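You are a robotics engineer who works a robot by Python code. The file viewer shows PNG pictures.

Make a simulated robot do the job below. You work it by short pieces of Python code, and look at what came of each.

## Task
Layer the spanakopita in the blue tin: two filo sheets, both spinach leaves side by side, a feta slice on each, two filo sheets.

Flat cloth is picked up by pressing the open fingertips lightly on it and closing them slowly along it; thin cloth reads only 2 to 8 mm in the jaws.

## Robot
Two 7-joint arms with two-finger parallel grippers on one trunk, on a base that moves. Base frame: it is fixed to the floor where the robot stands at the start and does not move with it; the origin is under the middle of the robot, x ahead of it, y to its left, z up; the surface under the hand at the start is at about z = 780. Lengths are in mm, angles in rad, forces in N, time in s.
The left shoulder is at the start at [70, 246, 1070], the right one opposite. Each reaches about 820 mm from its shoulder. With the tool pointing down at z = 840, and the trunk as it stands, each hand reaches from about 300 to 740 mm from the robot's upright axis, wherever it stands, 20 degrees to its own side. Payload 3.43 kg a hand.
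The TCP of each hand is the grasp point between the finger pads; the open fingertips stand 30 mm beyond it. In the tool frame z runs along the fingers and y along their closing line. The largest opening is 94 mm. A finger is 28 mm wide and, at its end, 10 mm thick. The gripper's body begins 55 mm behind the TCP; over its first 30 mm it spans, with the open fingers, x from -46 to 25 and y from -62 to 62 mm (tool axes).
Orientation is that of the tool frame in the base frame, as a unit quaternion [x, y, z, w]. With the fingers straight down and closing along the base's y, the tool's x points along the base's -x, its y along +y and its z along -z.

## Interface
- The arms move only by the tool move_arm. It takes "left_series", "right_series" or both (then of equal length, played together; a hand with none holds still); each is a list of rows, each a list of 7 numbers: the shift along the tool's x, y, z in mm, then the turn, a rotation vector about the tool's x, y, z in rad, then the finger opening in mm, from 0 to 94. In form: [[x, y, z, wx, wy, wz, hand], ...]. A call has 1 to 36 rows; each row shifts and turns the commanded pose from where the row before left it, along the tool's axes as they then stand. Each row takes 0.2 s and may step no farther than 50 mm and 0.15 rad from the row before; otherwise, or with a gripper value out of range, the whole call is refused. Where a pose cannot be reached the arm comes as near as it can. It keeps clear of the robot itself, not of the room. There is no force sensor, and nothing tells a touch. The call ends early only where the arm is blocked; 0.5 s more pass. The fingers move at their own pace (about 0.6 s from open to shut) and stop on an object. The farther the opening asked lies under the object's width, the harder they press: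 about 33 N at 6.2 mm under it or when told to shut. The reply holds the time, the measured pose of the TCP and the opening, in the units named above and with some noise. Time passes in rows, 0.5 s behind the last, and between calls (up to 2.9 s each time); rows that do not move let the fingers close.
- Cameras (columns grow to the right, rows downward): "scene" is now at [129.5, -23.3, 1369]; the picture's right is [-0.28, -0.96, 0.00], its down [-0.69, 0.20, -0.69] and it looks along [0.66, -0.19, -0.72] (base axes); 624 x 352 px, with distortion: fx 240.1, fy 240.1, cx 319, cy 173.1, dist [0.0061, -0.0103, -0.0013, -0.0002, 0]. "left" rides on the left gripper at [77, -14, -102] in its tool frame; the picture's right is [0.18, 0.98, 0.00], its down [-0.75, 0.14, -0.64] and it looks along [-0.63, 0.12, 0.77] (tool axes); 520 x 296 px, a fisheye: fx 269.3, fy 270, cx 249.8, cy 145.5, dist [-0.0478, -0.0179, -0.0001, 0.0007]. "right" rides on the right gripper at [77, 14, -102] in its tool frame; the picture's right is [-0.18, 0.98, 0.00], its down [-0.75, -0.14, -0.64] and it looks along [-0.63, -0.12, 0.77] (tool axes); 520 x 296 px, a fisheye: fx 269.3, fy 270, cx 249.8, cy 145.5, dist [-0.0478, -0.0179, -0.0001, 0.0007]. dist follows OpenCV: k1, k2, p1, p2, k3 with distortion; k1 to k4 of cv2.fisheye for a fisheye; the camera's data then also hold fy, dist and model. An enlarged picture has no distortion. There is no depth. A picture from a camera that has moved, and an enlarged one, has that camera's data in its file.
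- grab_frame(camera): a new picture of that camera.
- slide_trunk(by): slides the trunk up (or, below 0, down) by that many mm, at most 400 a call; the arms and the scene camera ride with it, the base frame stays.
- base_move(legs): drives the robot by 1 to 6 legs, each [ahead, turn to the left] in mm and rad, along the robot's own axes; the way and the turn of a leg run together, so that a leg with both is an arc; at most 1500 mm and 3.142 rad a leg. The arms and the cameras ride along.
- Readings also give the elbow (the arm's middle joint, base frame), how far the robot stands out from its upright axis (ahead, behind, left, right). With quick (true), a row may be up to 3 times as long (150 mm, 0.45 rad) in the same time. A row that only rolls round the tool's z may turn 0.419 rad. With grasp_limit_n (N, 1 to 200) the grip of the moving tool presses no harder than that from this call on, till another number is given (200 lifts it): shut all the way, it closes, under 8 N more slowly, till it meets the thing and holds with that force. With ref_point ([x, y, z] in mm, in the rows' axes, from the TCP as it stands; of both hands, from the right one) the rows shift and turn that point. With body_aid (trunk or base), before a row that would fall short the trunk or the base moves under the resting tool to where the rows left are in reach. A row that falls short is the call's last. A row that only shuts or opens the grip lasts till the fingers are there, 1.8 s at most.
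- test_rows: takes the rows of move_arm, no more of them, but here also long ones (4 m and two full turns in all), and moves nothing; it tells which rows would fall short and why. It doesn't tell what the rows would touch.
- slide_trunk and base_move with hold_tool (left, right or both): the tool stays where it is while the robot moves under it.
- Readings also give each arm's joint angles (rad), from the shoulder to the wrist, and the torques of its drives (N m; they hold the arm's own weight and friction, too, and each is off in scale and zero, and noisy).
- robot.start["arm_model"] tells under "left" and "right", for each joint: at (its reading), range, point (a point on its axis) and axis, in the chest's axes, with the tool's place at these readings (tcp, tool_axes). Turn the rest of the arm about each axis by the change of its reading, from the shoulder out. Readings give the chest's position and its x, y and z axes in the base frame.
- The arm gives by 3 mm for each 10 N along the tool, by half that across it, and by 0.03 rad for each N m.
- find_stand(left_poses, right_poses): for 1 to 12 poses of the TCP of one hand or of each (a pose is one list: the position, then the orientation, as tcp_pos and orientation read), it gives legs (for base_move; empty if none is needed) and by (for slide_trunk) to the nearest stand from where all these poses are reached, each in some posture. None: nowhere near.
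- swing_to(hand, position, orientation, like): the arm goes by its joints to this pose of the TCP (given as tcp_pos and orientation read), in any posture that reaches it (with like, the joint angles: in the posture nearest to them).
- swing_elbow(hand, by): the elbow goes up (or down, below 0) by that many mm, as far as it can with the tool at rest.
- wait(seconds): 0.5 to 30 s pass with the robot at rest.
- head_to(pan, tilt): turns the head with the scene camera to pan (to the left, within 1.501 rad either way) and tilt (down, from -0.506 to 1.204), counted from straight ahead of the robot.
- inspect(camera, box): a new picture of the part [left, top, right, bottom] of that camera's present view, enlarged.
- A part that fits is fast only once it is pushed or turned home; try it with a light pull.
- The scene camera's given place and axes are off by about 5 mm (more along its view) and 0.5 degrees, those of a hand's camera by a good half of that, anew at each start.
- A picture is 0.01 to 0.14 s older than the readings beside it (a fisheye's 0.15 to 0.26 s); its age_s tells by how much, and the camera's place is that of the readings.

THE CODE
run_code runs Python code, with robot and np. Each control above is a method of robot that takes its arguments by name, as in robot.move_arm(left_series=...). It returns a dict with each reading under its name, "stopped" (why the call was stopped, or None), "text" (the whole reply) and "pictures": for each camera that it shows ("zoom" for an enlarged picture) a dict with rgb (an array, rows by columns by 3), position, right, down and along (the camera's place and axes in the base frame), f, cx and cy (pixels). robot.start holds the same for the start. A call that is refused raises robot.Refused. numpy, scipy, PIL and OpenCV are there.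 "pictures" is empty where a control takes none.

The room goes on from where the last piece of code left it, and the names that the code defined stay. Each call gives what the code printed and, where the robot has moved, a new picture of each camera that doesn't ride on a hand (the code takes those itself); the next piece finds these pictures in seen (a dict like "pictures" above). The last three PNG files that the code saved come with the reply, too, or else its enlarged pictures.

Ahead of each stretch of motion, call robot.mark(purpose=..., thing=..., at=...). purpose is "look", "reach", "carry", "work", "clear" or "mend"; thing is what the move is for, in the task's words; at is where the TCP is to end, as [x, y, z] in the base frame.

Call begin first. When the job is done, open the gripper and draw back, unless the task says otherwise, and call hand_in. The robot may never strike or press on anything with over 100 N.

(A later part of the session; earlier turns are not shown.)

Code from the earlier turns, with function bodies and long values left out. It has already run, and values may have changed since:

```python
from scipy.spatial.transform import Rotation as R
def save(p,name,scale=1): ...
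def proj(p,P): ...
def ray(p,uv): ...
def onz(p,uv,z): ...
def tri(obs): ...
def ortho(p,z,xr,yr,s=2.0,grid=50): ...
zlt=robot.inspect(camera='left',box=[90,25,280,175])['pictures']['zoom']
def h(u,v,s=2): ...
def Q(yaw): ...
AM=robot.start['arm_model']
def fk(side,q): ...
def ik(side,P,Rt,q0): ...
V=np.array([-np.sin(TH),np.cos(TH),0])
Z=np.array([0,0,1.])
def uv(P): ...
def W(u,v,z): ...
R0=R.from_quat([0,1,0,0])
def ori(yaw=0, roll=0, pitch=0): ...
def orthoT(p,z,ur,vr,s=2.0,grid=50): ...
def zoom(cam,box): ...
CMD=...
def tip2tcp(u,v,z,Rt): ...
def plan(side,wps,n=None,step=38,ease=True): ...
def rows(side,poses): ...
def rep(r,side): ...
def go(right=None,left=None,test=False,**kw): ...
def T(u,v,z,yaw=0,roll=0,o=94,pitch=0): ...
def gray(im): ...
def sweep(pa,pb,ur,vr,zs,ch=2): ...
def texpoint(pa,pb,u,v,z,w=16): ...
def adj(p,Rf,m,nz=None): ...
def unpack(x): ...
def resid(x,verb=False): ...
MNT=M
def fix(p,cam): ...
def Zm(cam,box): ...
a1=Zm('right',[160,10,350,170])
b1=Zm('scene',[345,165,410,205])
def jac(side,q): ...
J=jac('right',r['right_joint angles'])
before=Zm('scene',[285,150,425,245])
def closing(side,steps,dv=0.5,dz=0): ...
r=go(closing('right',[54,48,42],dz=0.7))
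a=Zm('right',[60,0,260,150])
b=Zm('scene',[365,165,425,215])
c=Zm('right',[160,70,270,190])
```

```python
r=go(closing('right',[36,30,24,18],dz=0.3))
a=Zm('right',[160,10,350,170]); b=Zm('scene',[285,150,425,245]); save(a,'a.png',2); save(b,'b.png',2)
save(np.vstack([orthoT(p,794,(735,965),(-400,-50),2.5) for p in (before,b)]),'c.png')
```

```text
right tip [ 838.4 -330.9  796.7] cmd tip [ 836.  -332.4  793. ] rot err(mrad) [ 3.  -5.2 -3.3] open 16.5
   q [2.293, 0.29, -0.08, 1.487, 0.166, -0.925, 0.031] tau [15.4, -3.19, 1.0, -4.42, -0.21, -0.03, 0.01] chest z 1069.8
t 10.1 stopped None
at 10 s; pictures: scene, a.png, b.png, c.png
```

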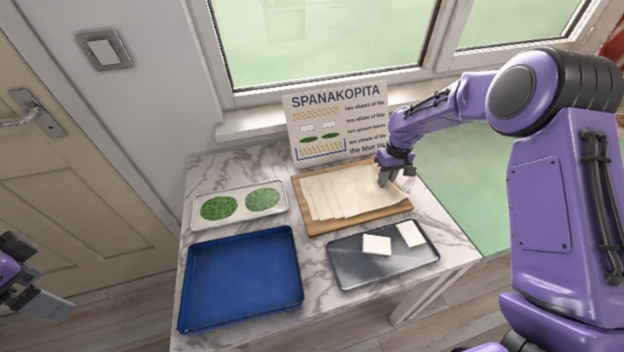

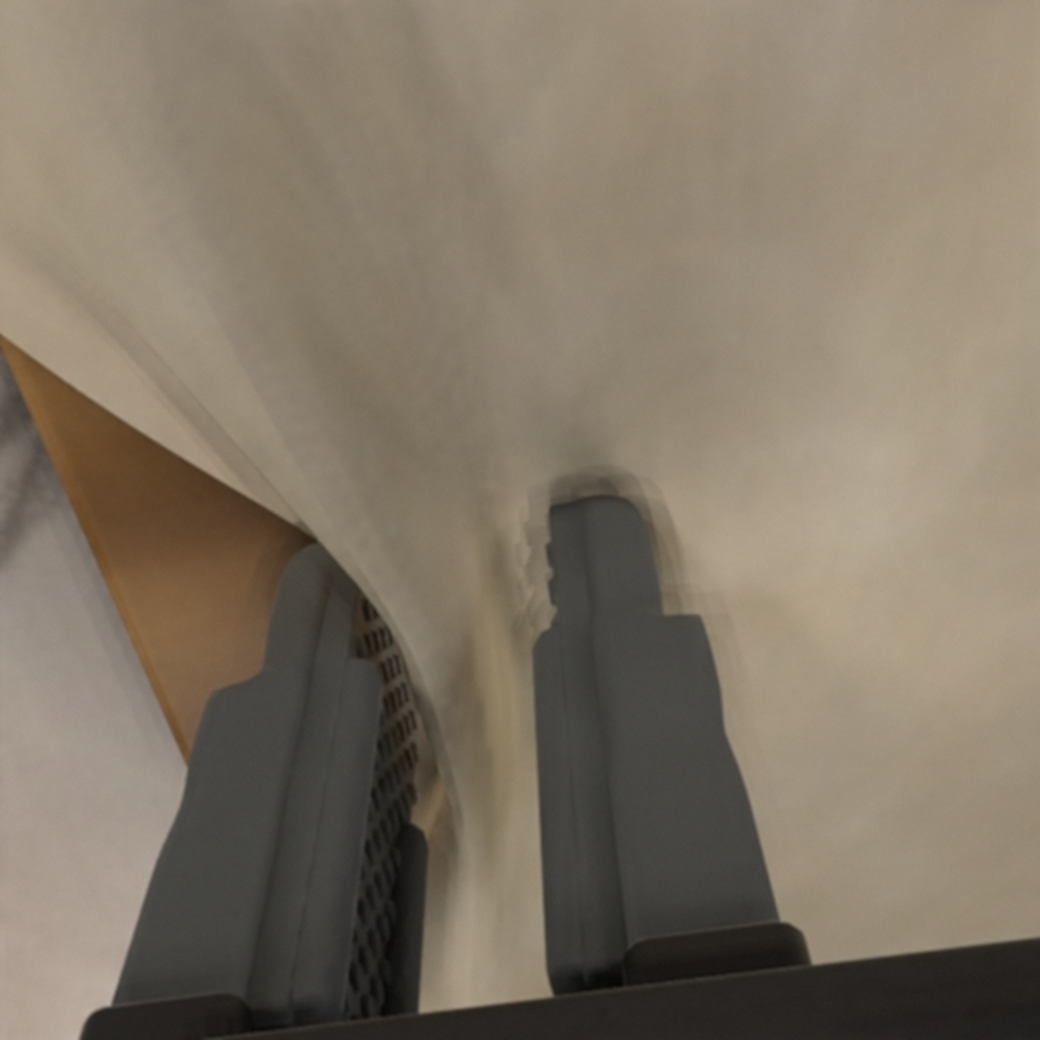

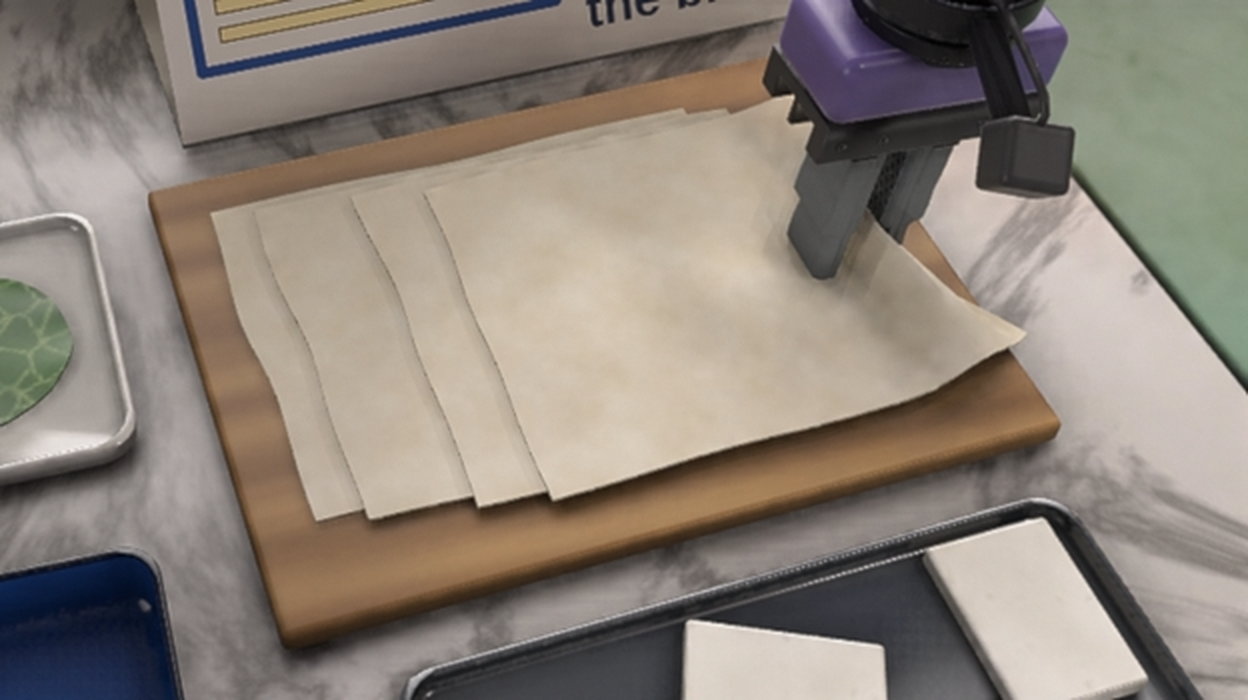

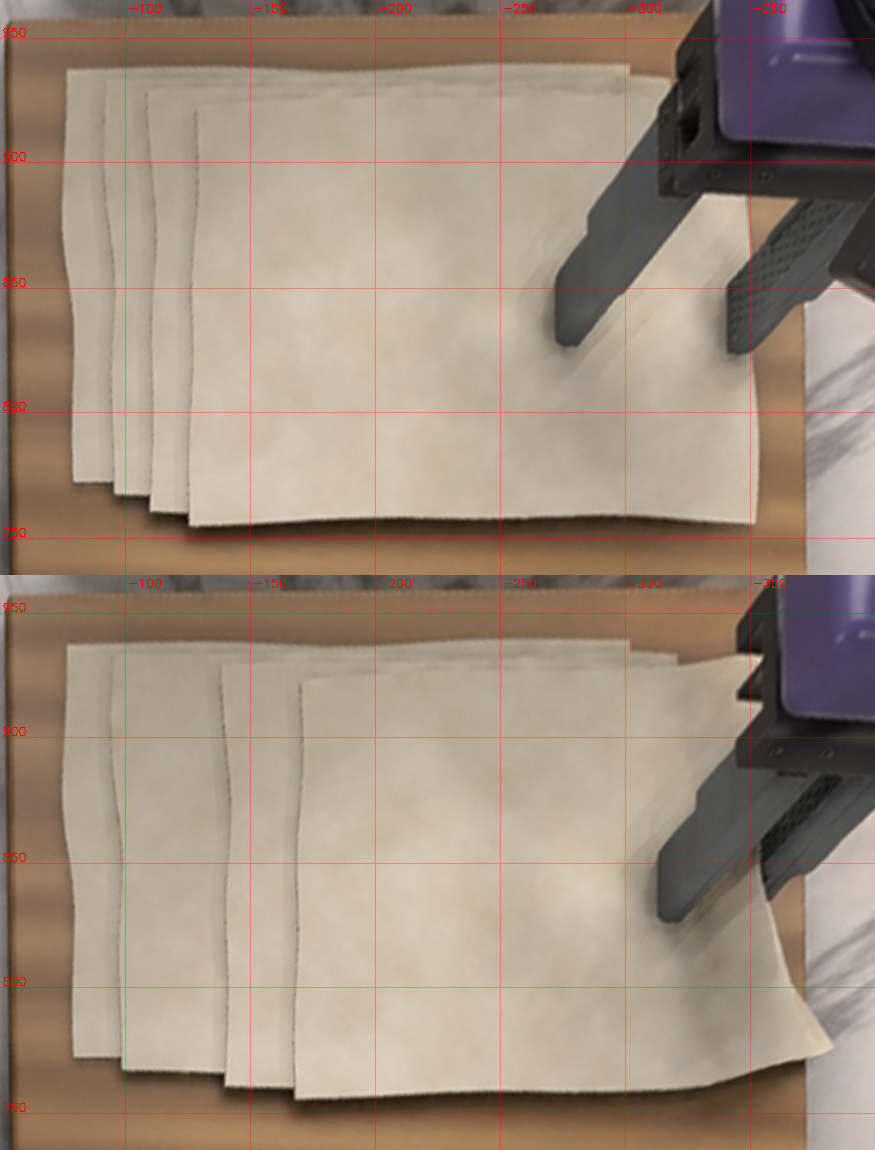

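```python
ps_=closing('right',[12,6,0],dv=0.15,dz=2.5); ps_.append(ps_[-1])
r=go(ps_)
a=Zm('right',[130,0,380,180]); b=Zm('scene',[285,150,425,245]); save(a,'a.png',2); save(b,'b.png',2)
```

```text
right tip [ 837.7 -334.   796. ] cmd tip [ 836.  -335.1  795.3] rot err(mrad) [ 4.8 -3.1 -1.3] open 6.8
   q [2.295, 0.295, -0.084, 1.485, 0.166, -0.93, 0.028] tau [16.02, -3.43, 0.5, -4.74, -0.3, -0.2, -0.03] chest z 1069.8
t 11.0 stopped None
at 11 s; pictures: scene, a.png, b.png
```

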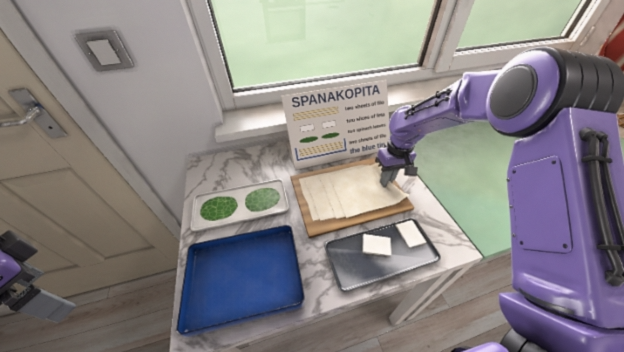

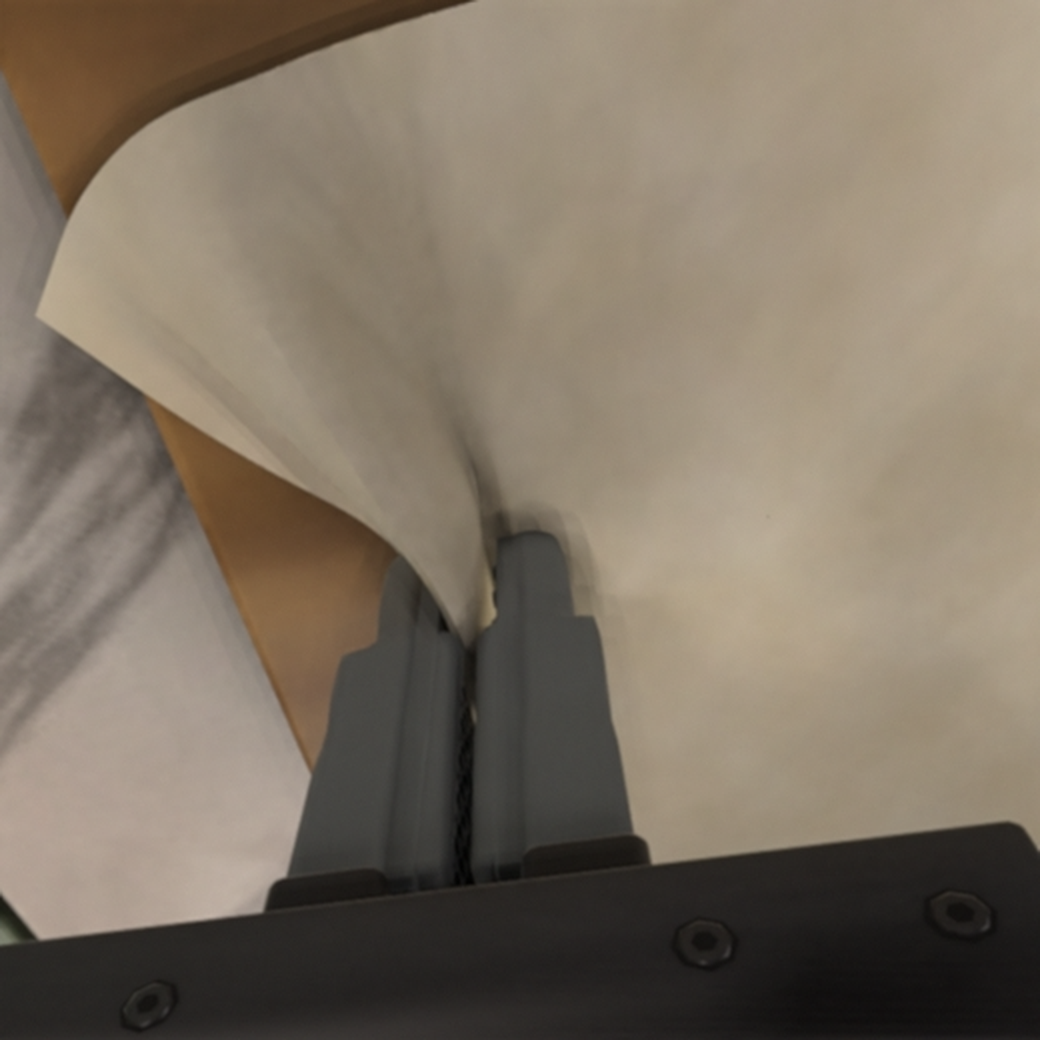

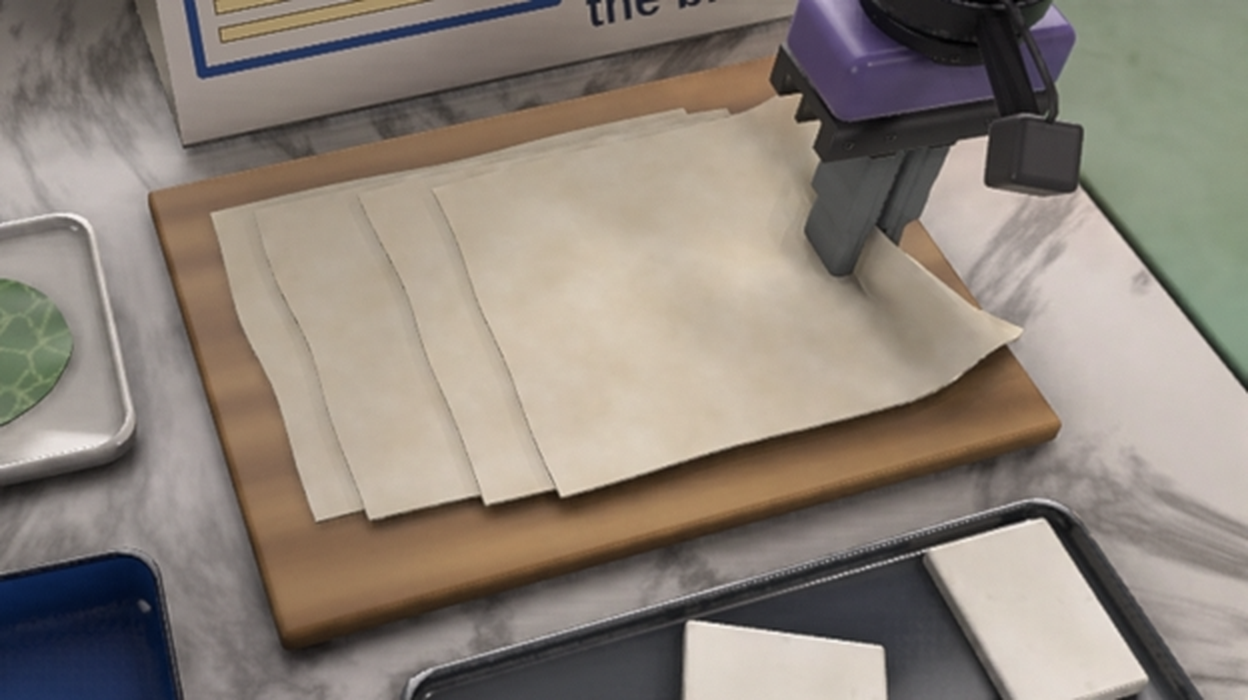

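```python
ps_=plan('right',[T(836,-325,840,0,7,0),T(836,-280,910,0,13,0),T(830,-215,965,0,18,0)],n=10)
robot.mark(purpose='carry',thing='two bottom filo sheets',at=T(680,50,785)[0].round().tolist())
r=go(ps_)
a=Zm('right',[130,0,480,190]); b=Zm('scene',[270,90,430,245]); save(a,'a.png',2); save(b,'b.png',2)
```

```text
right tip [ 830.5 -214.3  963.7] cmd tip [ 830. -215.  965.] rot err(mrad) [-5.5 -1.4 -3.4] open 6.8
   q [2.634, 0.265, 0.07, 1.55, 0.412, -1.302, 0.278] tau [17.0, -3.7, 3.18, -7.03, 0.46, -0.06, 0.04] chest z 1068.4
t 13.5 stopped None
at 15 s; pictures: scene, a.png, b.png
```

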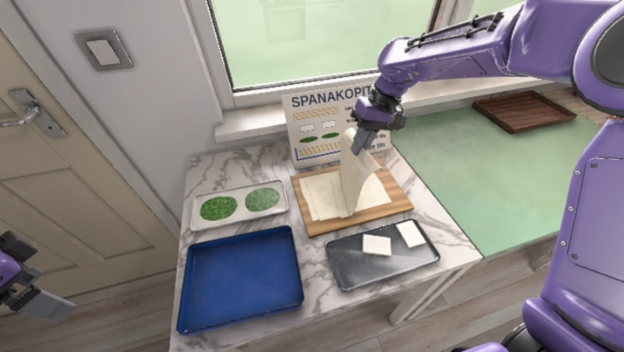

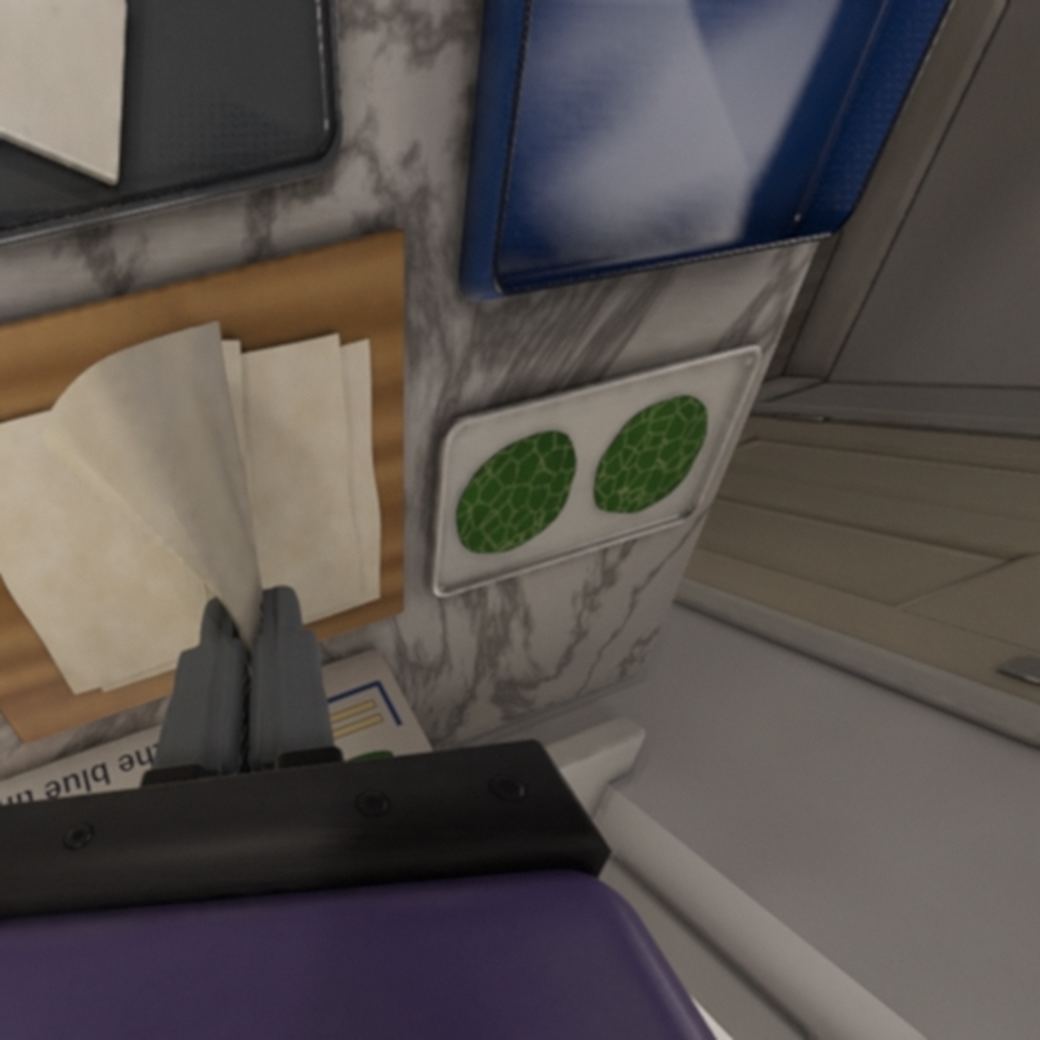

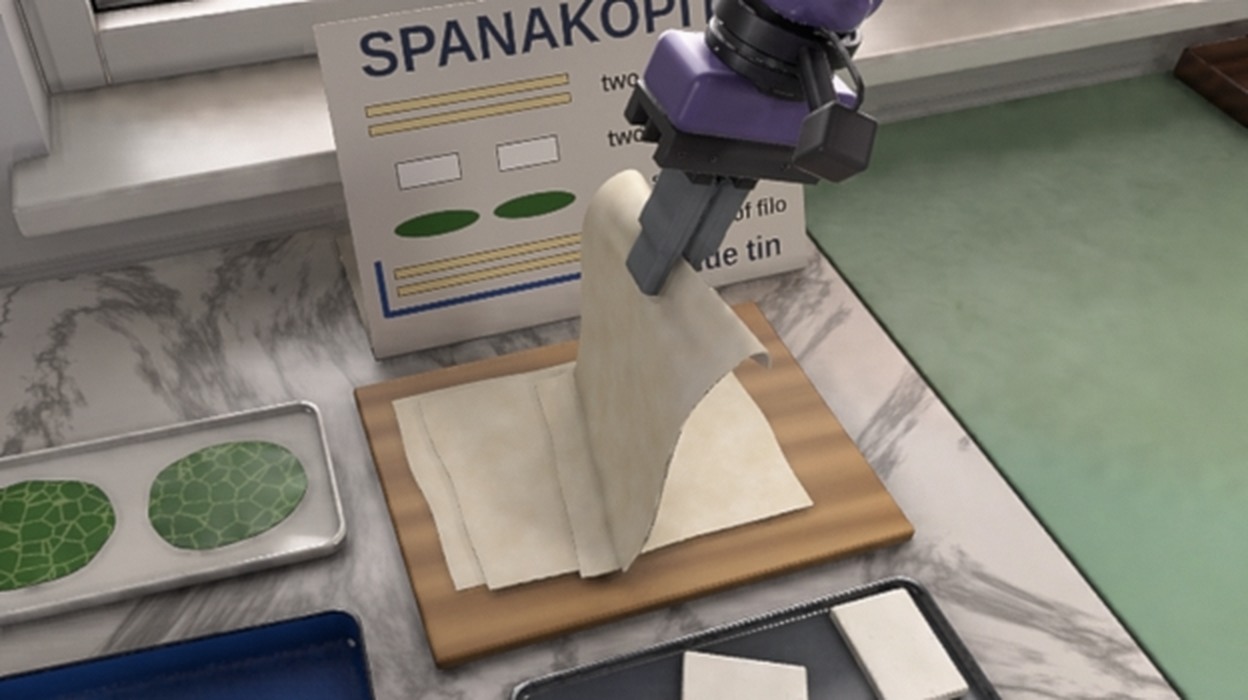

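```python
ts=Zm('scene',[160,215,330,345]); tl=Zm('left',[20,30,230,200]); tr=Zm('right',[330,0,520,120])
zlt_f=adj(zlt,R0,MNT['l'])
save(np.vstack([np.hstack([orthoT(p,809,(565,800),(-40,270),2,10) for p in (ts,tl)]),np.hstack([orthoT(p,809,(565,800),(-40,270),2,10) for p in (tr,zlt_f)])]),'a.png')
```

```text
at 15 s; pictures: a.png
```

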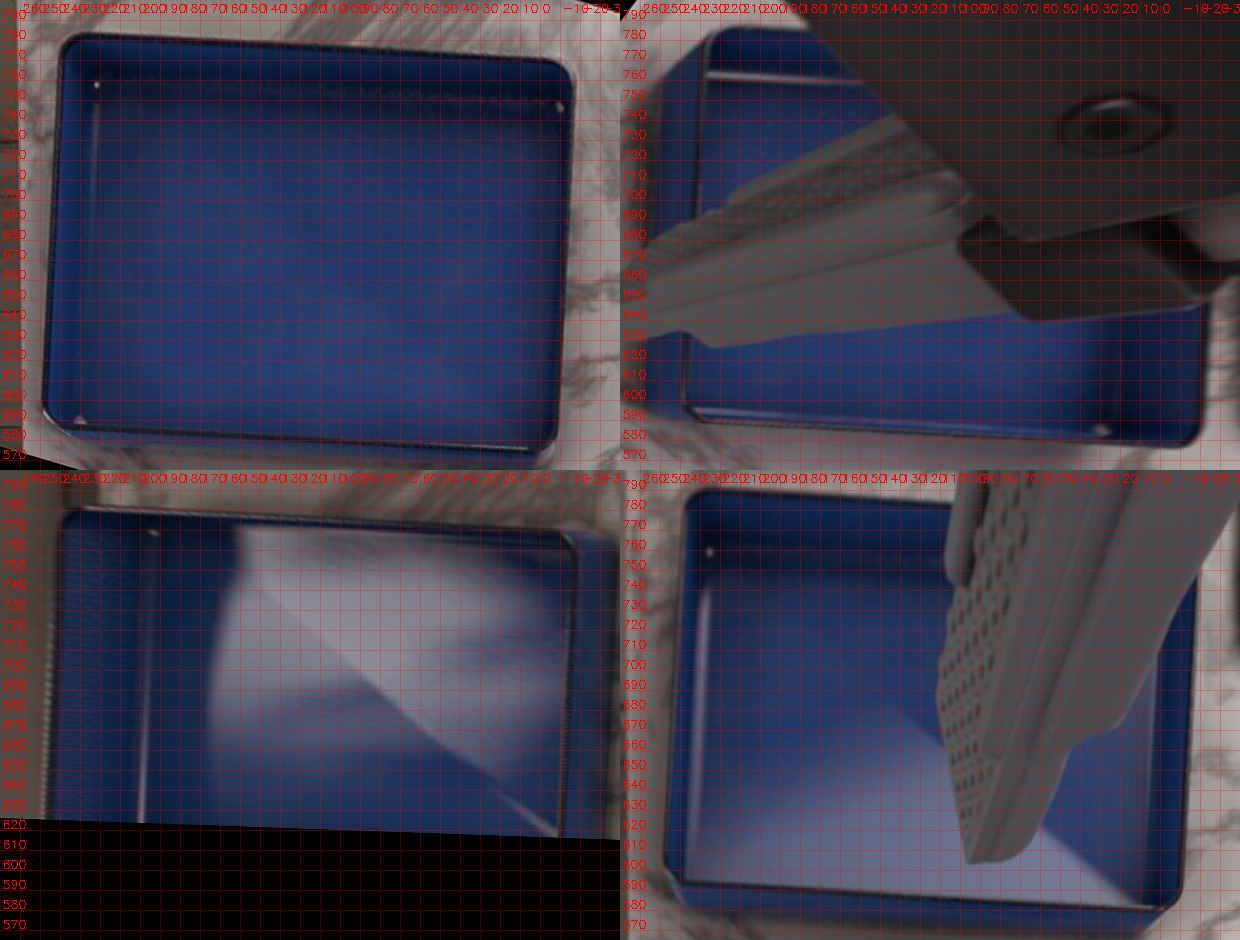

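```python
ps_=plan('right',[T(812,-150,1018,0,19,0),T(740,0,1035,-1.5,19,0),T(684,150,1026,-2.6,19,0),T(678,205,1005,-2.8,19,0)],n=21)
t=go(ps_,test=True)
if 'every row' in t['text']:
    r=go(ps_)
    a=Zm('right',[130,0,480,190]); b=Zm('scene',[140,170,340,345]); c=Zm('left',[20,30,230,200]); save(a,'a.png',2); save(b,'b.png',2); save(c,'c.png',2)
```

```text
every row is in reach
right tip [ 678.3  207.  1003.2] cmd tip [ 678.  205. 1005.] rot err(mrad) [-3.9 -0.4  2.4] open 6.8
   q [2.637, -0.201, 0.949, 1.499, 0.157, -1.073, 1.292] tau [12.26, 8.84, 2.94, -7.27, 0.33, 0.39, -0.03] chest z 1071.0
t 19.3 stopped None
at 21 s; pictures: scene, a.png, b.png, c.png
```

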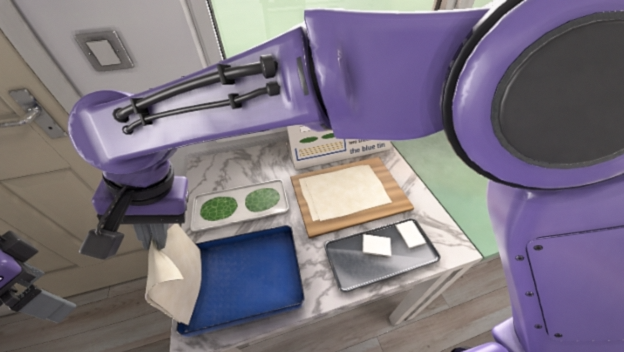

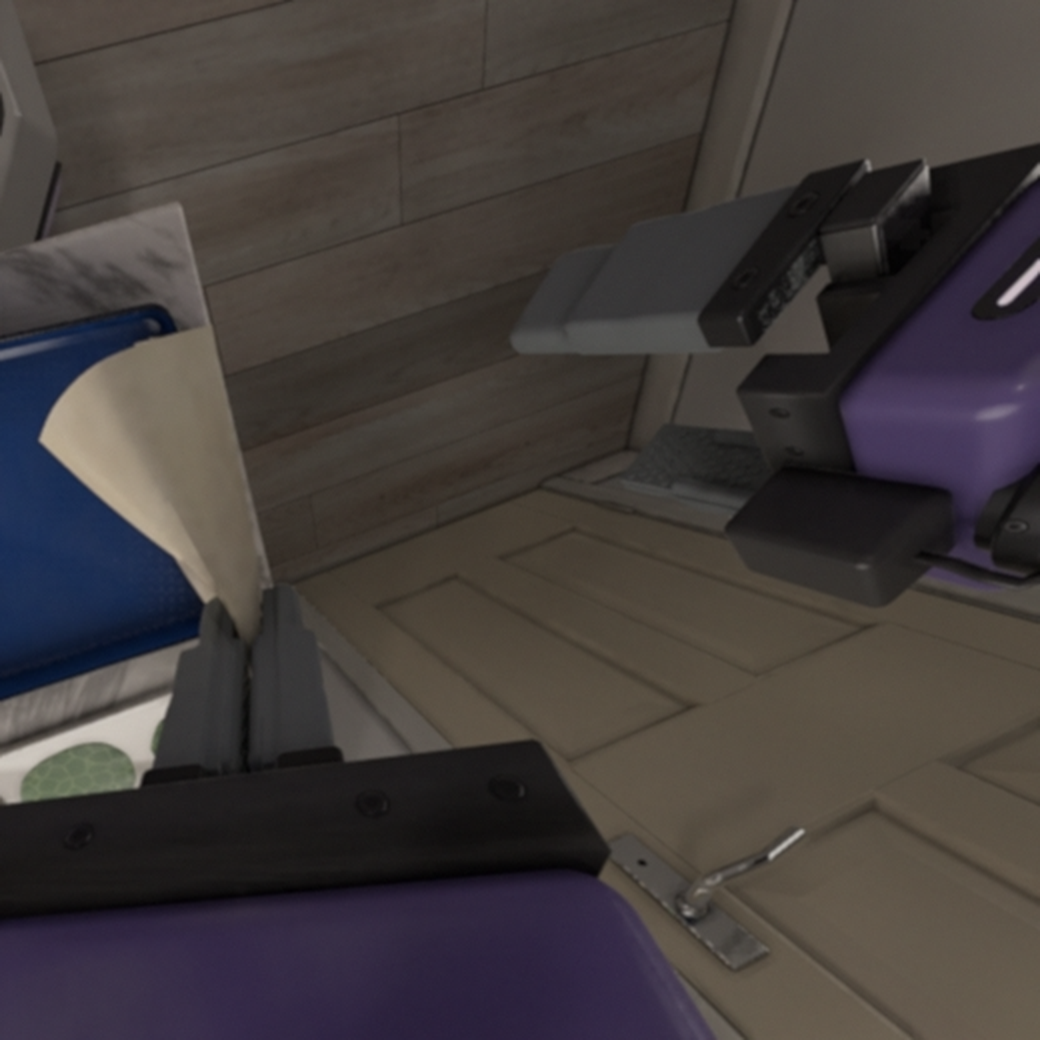

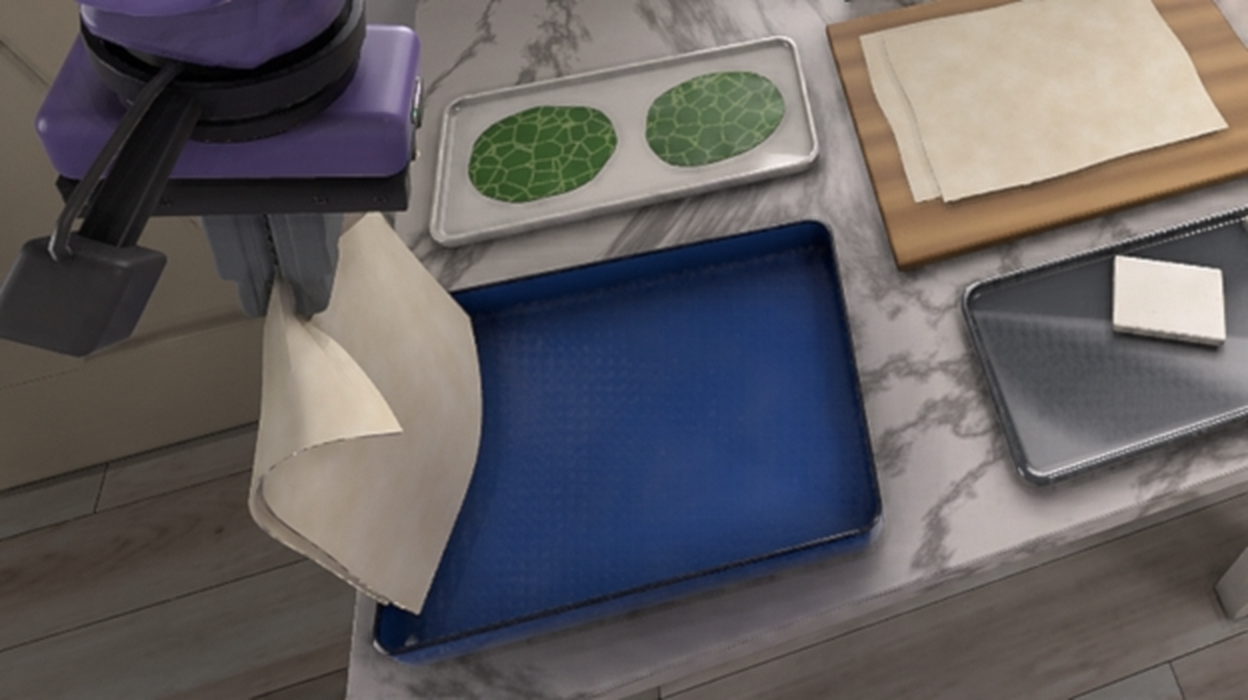

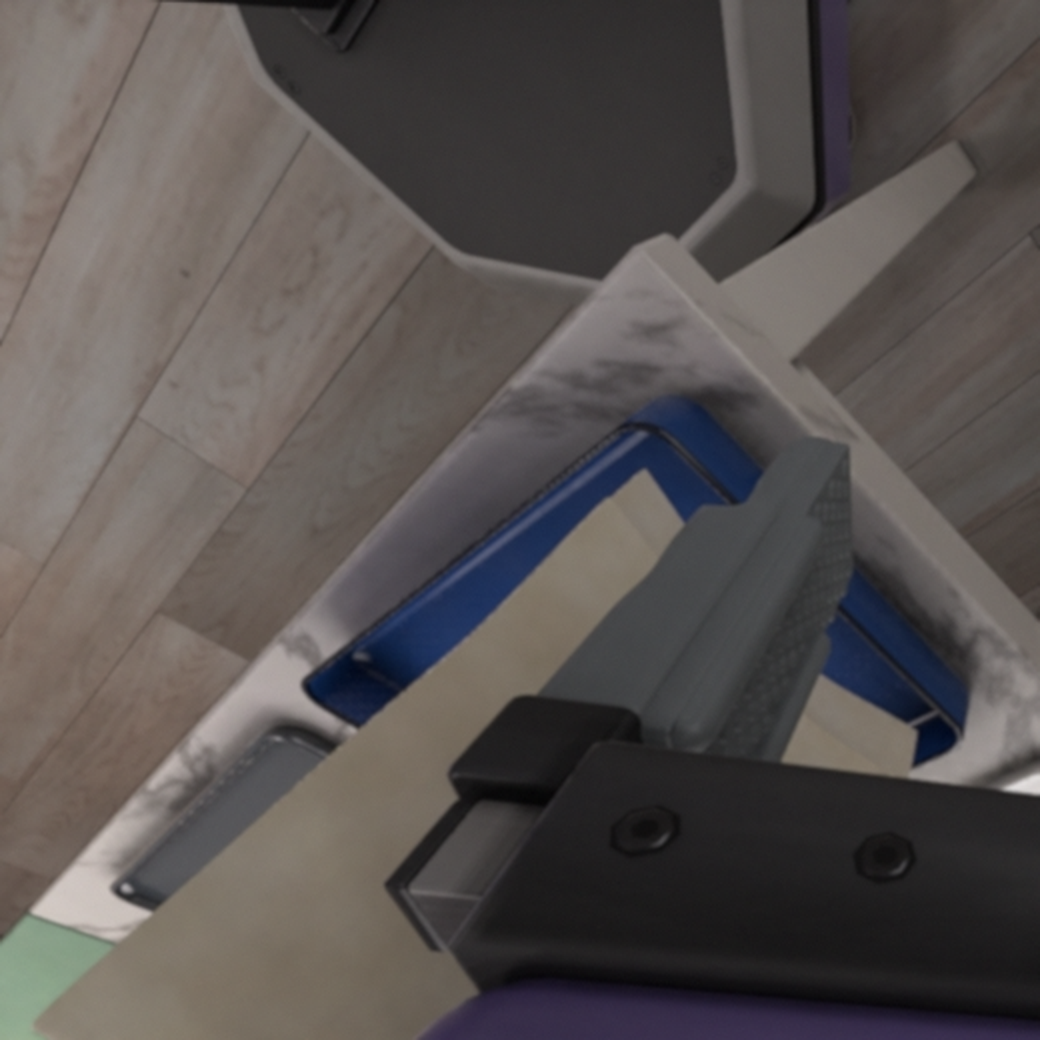

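```python
for k,o in {'near':[(b,h(418,614)),(c,h(647,468))],'far':[(b,h(470,318)),(c,h(918,729))],'near top sheet':[(a,h(211,326)),(c,h(607,497))],'flap':[(a,h(39,440)),(b,h(403,431))],
 'rimNL':[(b,h(381,648)),(c,h(640,425)),(a,h(166,311))],'rimNR':[(b,h(876,524)),(c,h(307,688))]}.items():
    X,e=tri(o); print(k,uv(X),e)
print(uv(onz(b,[h(482,410),h(470,490),h(440,560)],815)))
tr=Zm('right',[20,0,290,190])
save(np.hstack([orthoT(p,814,(565,800),(-40,270),2,20) for p in (b,tr)]),'a.png'); save(orthoT(c,814,(565,800),(-40,270),2,20),'b.png')
rep(r,'left')
```

```text
near [602.  225.8 814.1] [array([ 0.7, -2.9]), array([-1.9, -3.1])]
far [764.2 210.9 808.6] [array([-0.2, -1.9]), array([-1.1, -2. ])]
near top sheet [603.1 248.9 869.1] [array([-0.2, -1.1]), array([1.2, 1. ])]
flap [613.1 168.9 982.3] [array([ 0.6, -3.2]), array([ 1.4, -2.1])]
rimNL [591.7 240.5 816.7] [array([ 1.3, -4. ]), array([-0.5, -2.4]), array([-0.3, -2.1])]
rimNR [577.5  -4.  813.7] [array([-0.1, -2.8]), array([-1.9, -2.3])]
[[696.5 198.9 815. ]
 [653.2 203.6 815. ]
 [621.8 216.9 815. ]]
left tip [661.  389.3 951.9] cmd tip [660. 390. 950.] rot err(mrad) [0.  0.  1.1] open 93.9
   q [2.979, 1.56, 0.478, 2.192, -0.539, -2.292, 0.702] tau [6.95, -9.83, 7.66, -0.61, -0.13, 0.03, -0.3] chest z 1071.0
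at 21 s; pictures: a.png, b.png
```

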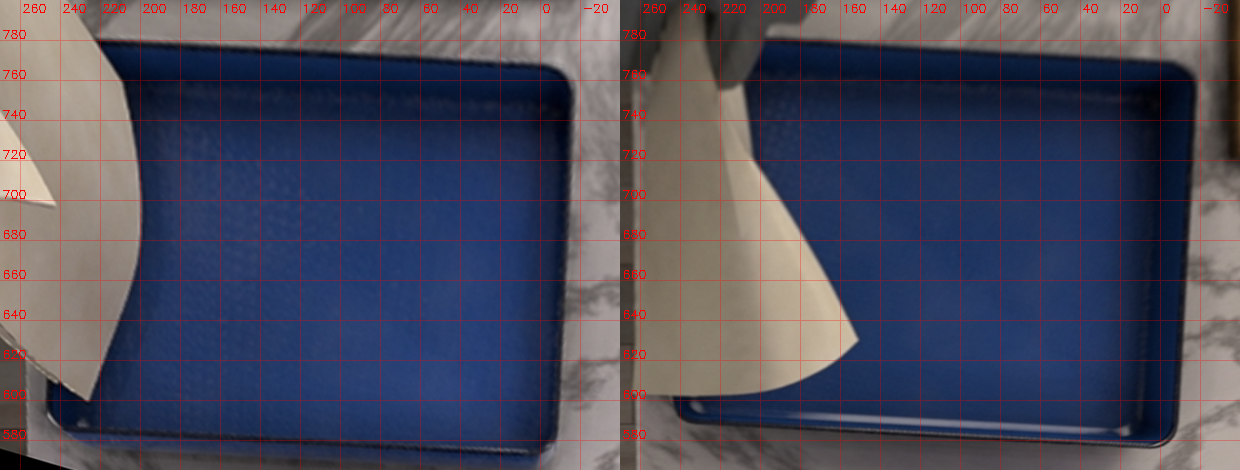

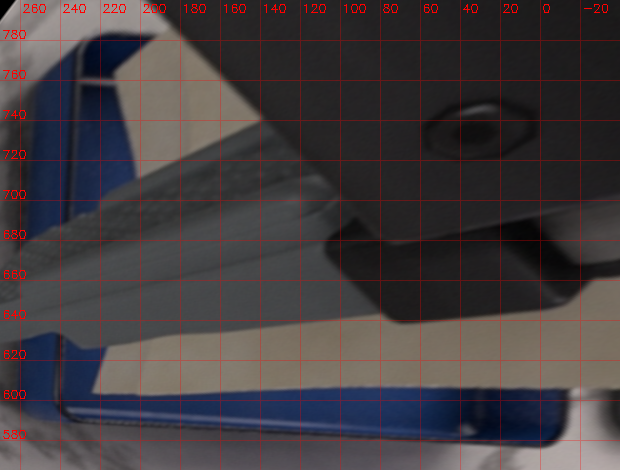

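```python
def uc(v): return 676+(v-112)*0.049
ps_=plan('right',[T(uc(216),216,985,-2.8,19,0),T(uc(212),212,972,-2.8,20,0),T(uc(188),188,958,-2.8,22,0),T(uc(150),150,932,-2.8,24,0),T(uc(110),110,893,-2.8,24,0)],n=11)
r=go(ps_)
a=Zm('right',[130,0,480,190]); b=Zm('scene',[140,190,340,345]); c=Zm('left',[20,30,230,200]); save(a,'a.png',2); save(b,'b.png',2); save(c,'c.png',2)
```

```text
right tip [677.1 110.3 889.3] cmd tip [675.9 110.  893. ] rot err(mrad) [-1.2 -0.   0.6] open 6.8
   q [2.553, 0.014, 0.771, 1.967, -0.045, -0.543, 0.958] tau [12.73, 3.77, 3.29, -5.19, 0.2, 0.33, -0.05] chest z 1070.9
t 23.7 stopped None
at 25 s; pictures: scene, a.png, b.png, c.png
```

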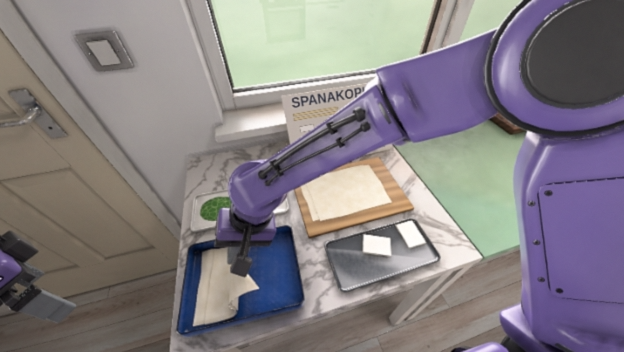

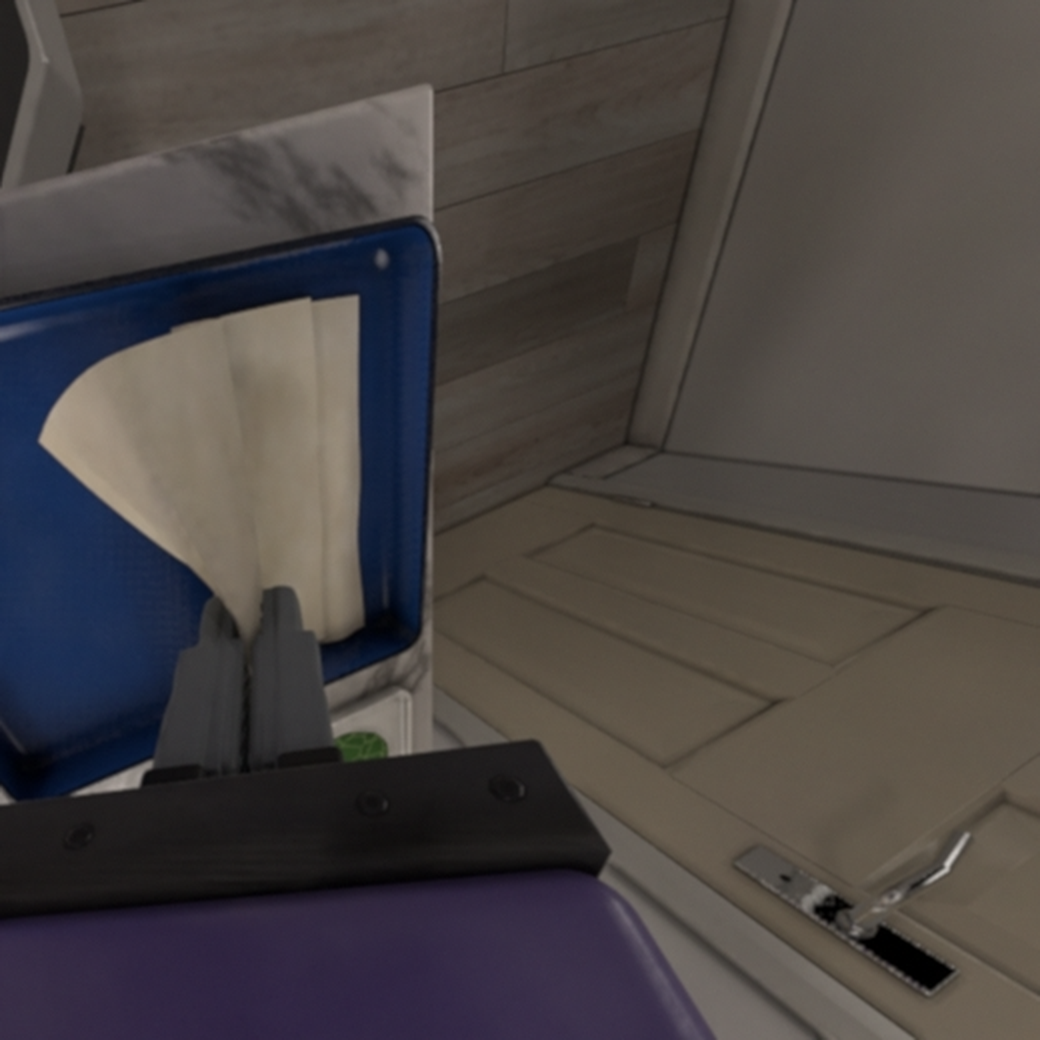

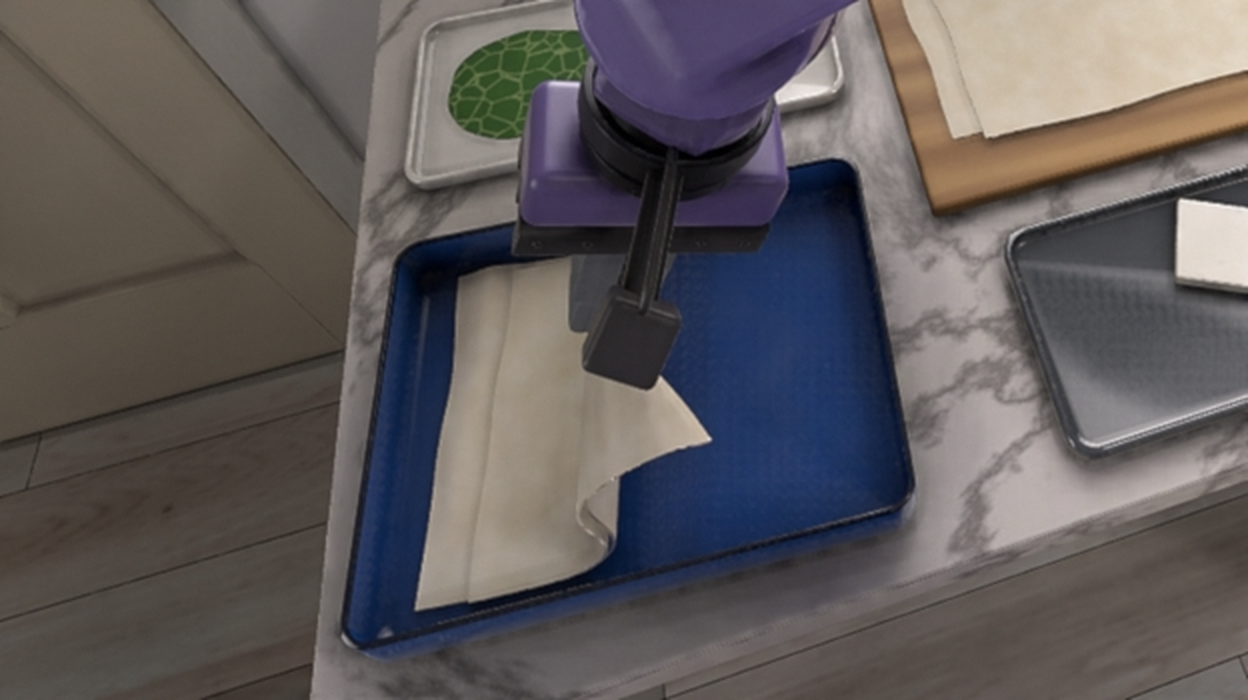

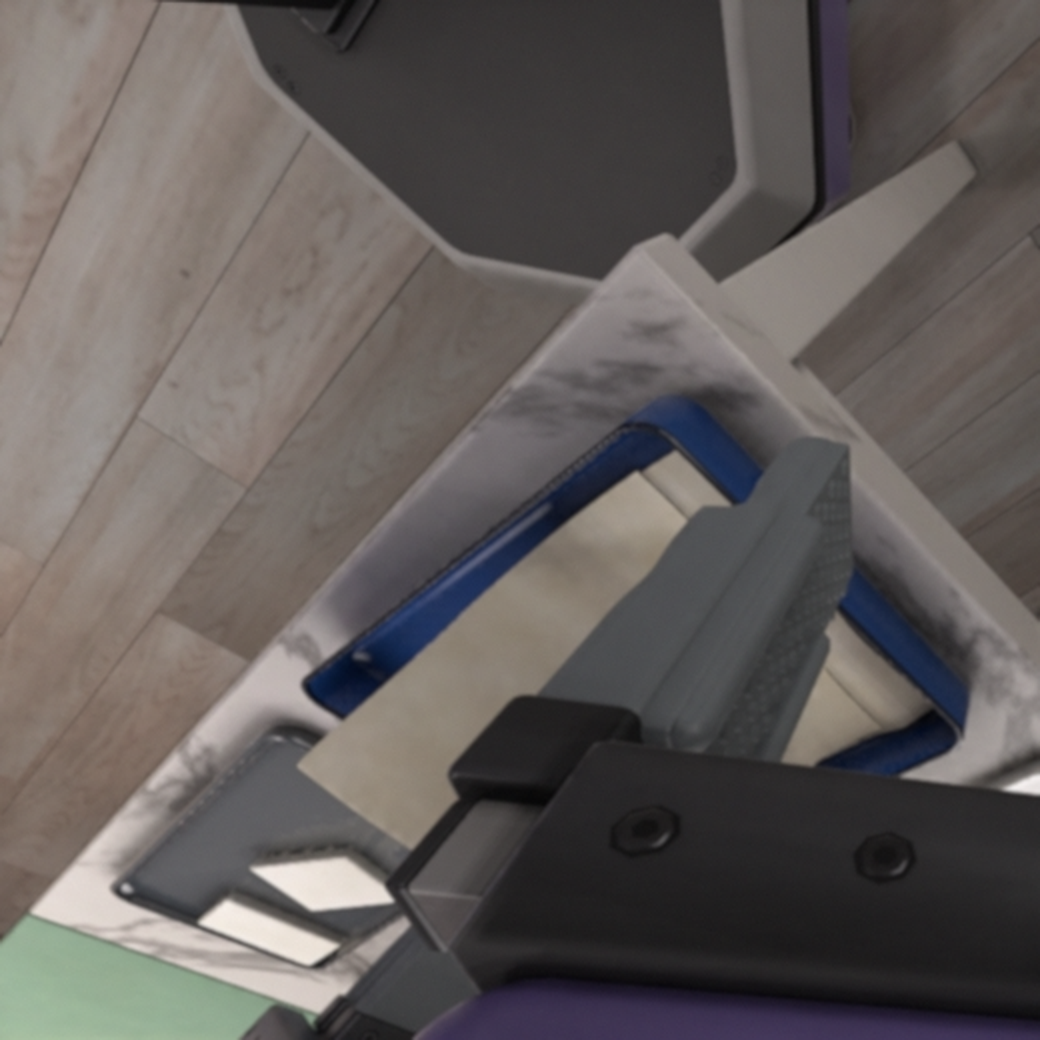

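```python
b=Zm('scene',[175,285,255,340]); c=Zm('left',[110,80,230,180]); a=Zm('right',[230,20,360,150]); save(a,'a.png',2); save(b,'b.png',2); save(c,'c.png',2)
```

```text
at 25 s; pictures: a.png, b.png, c.png
```

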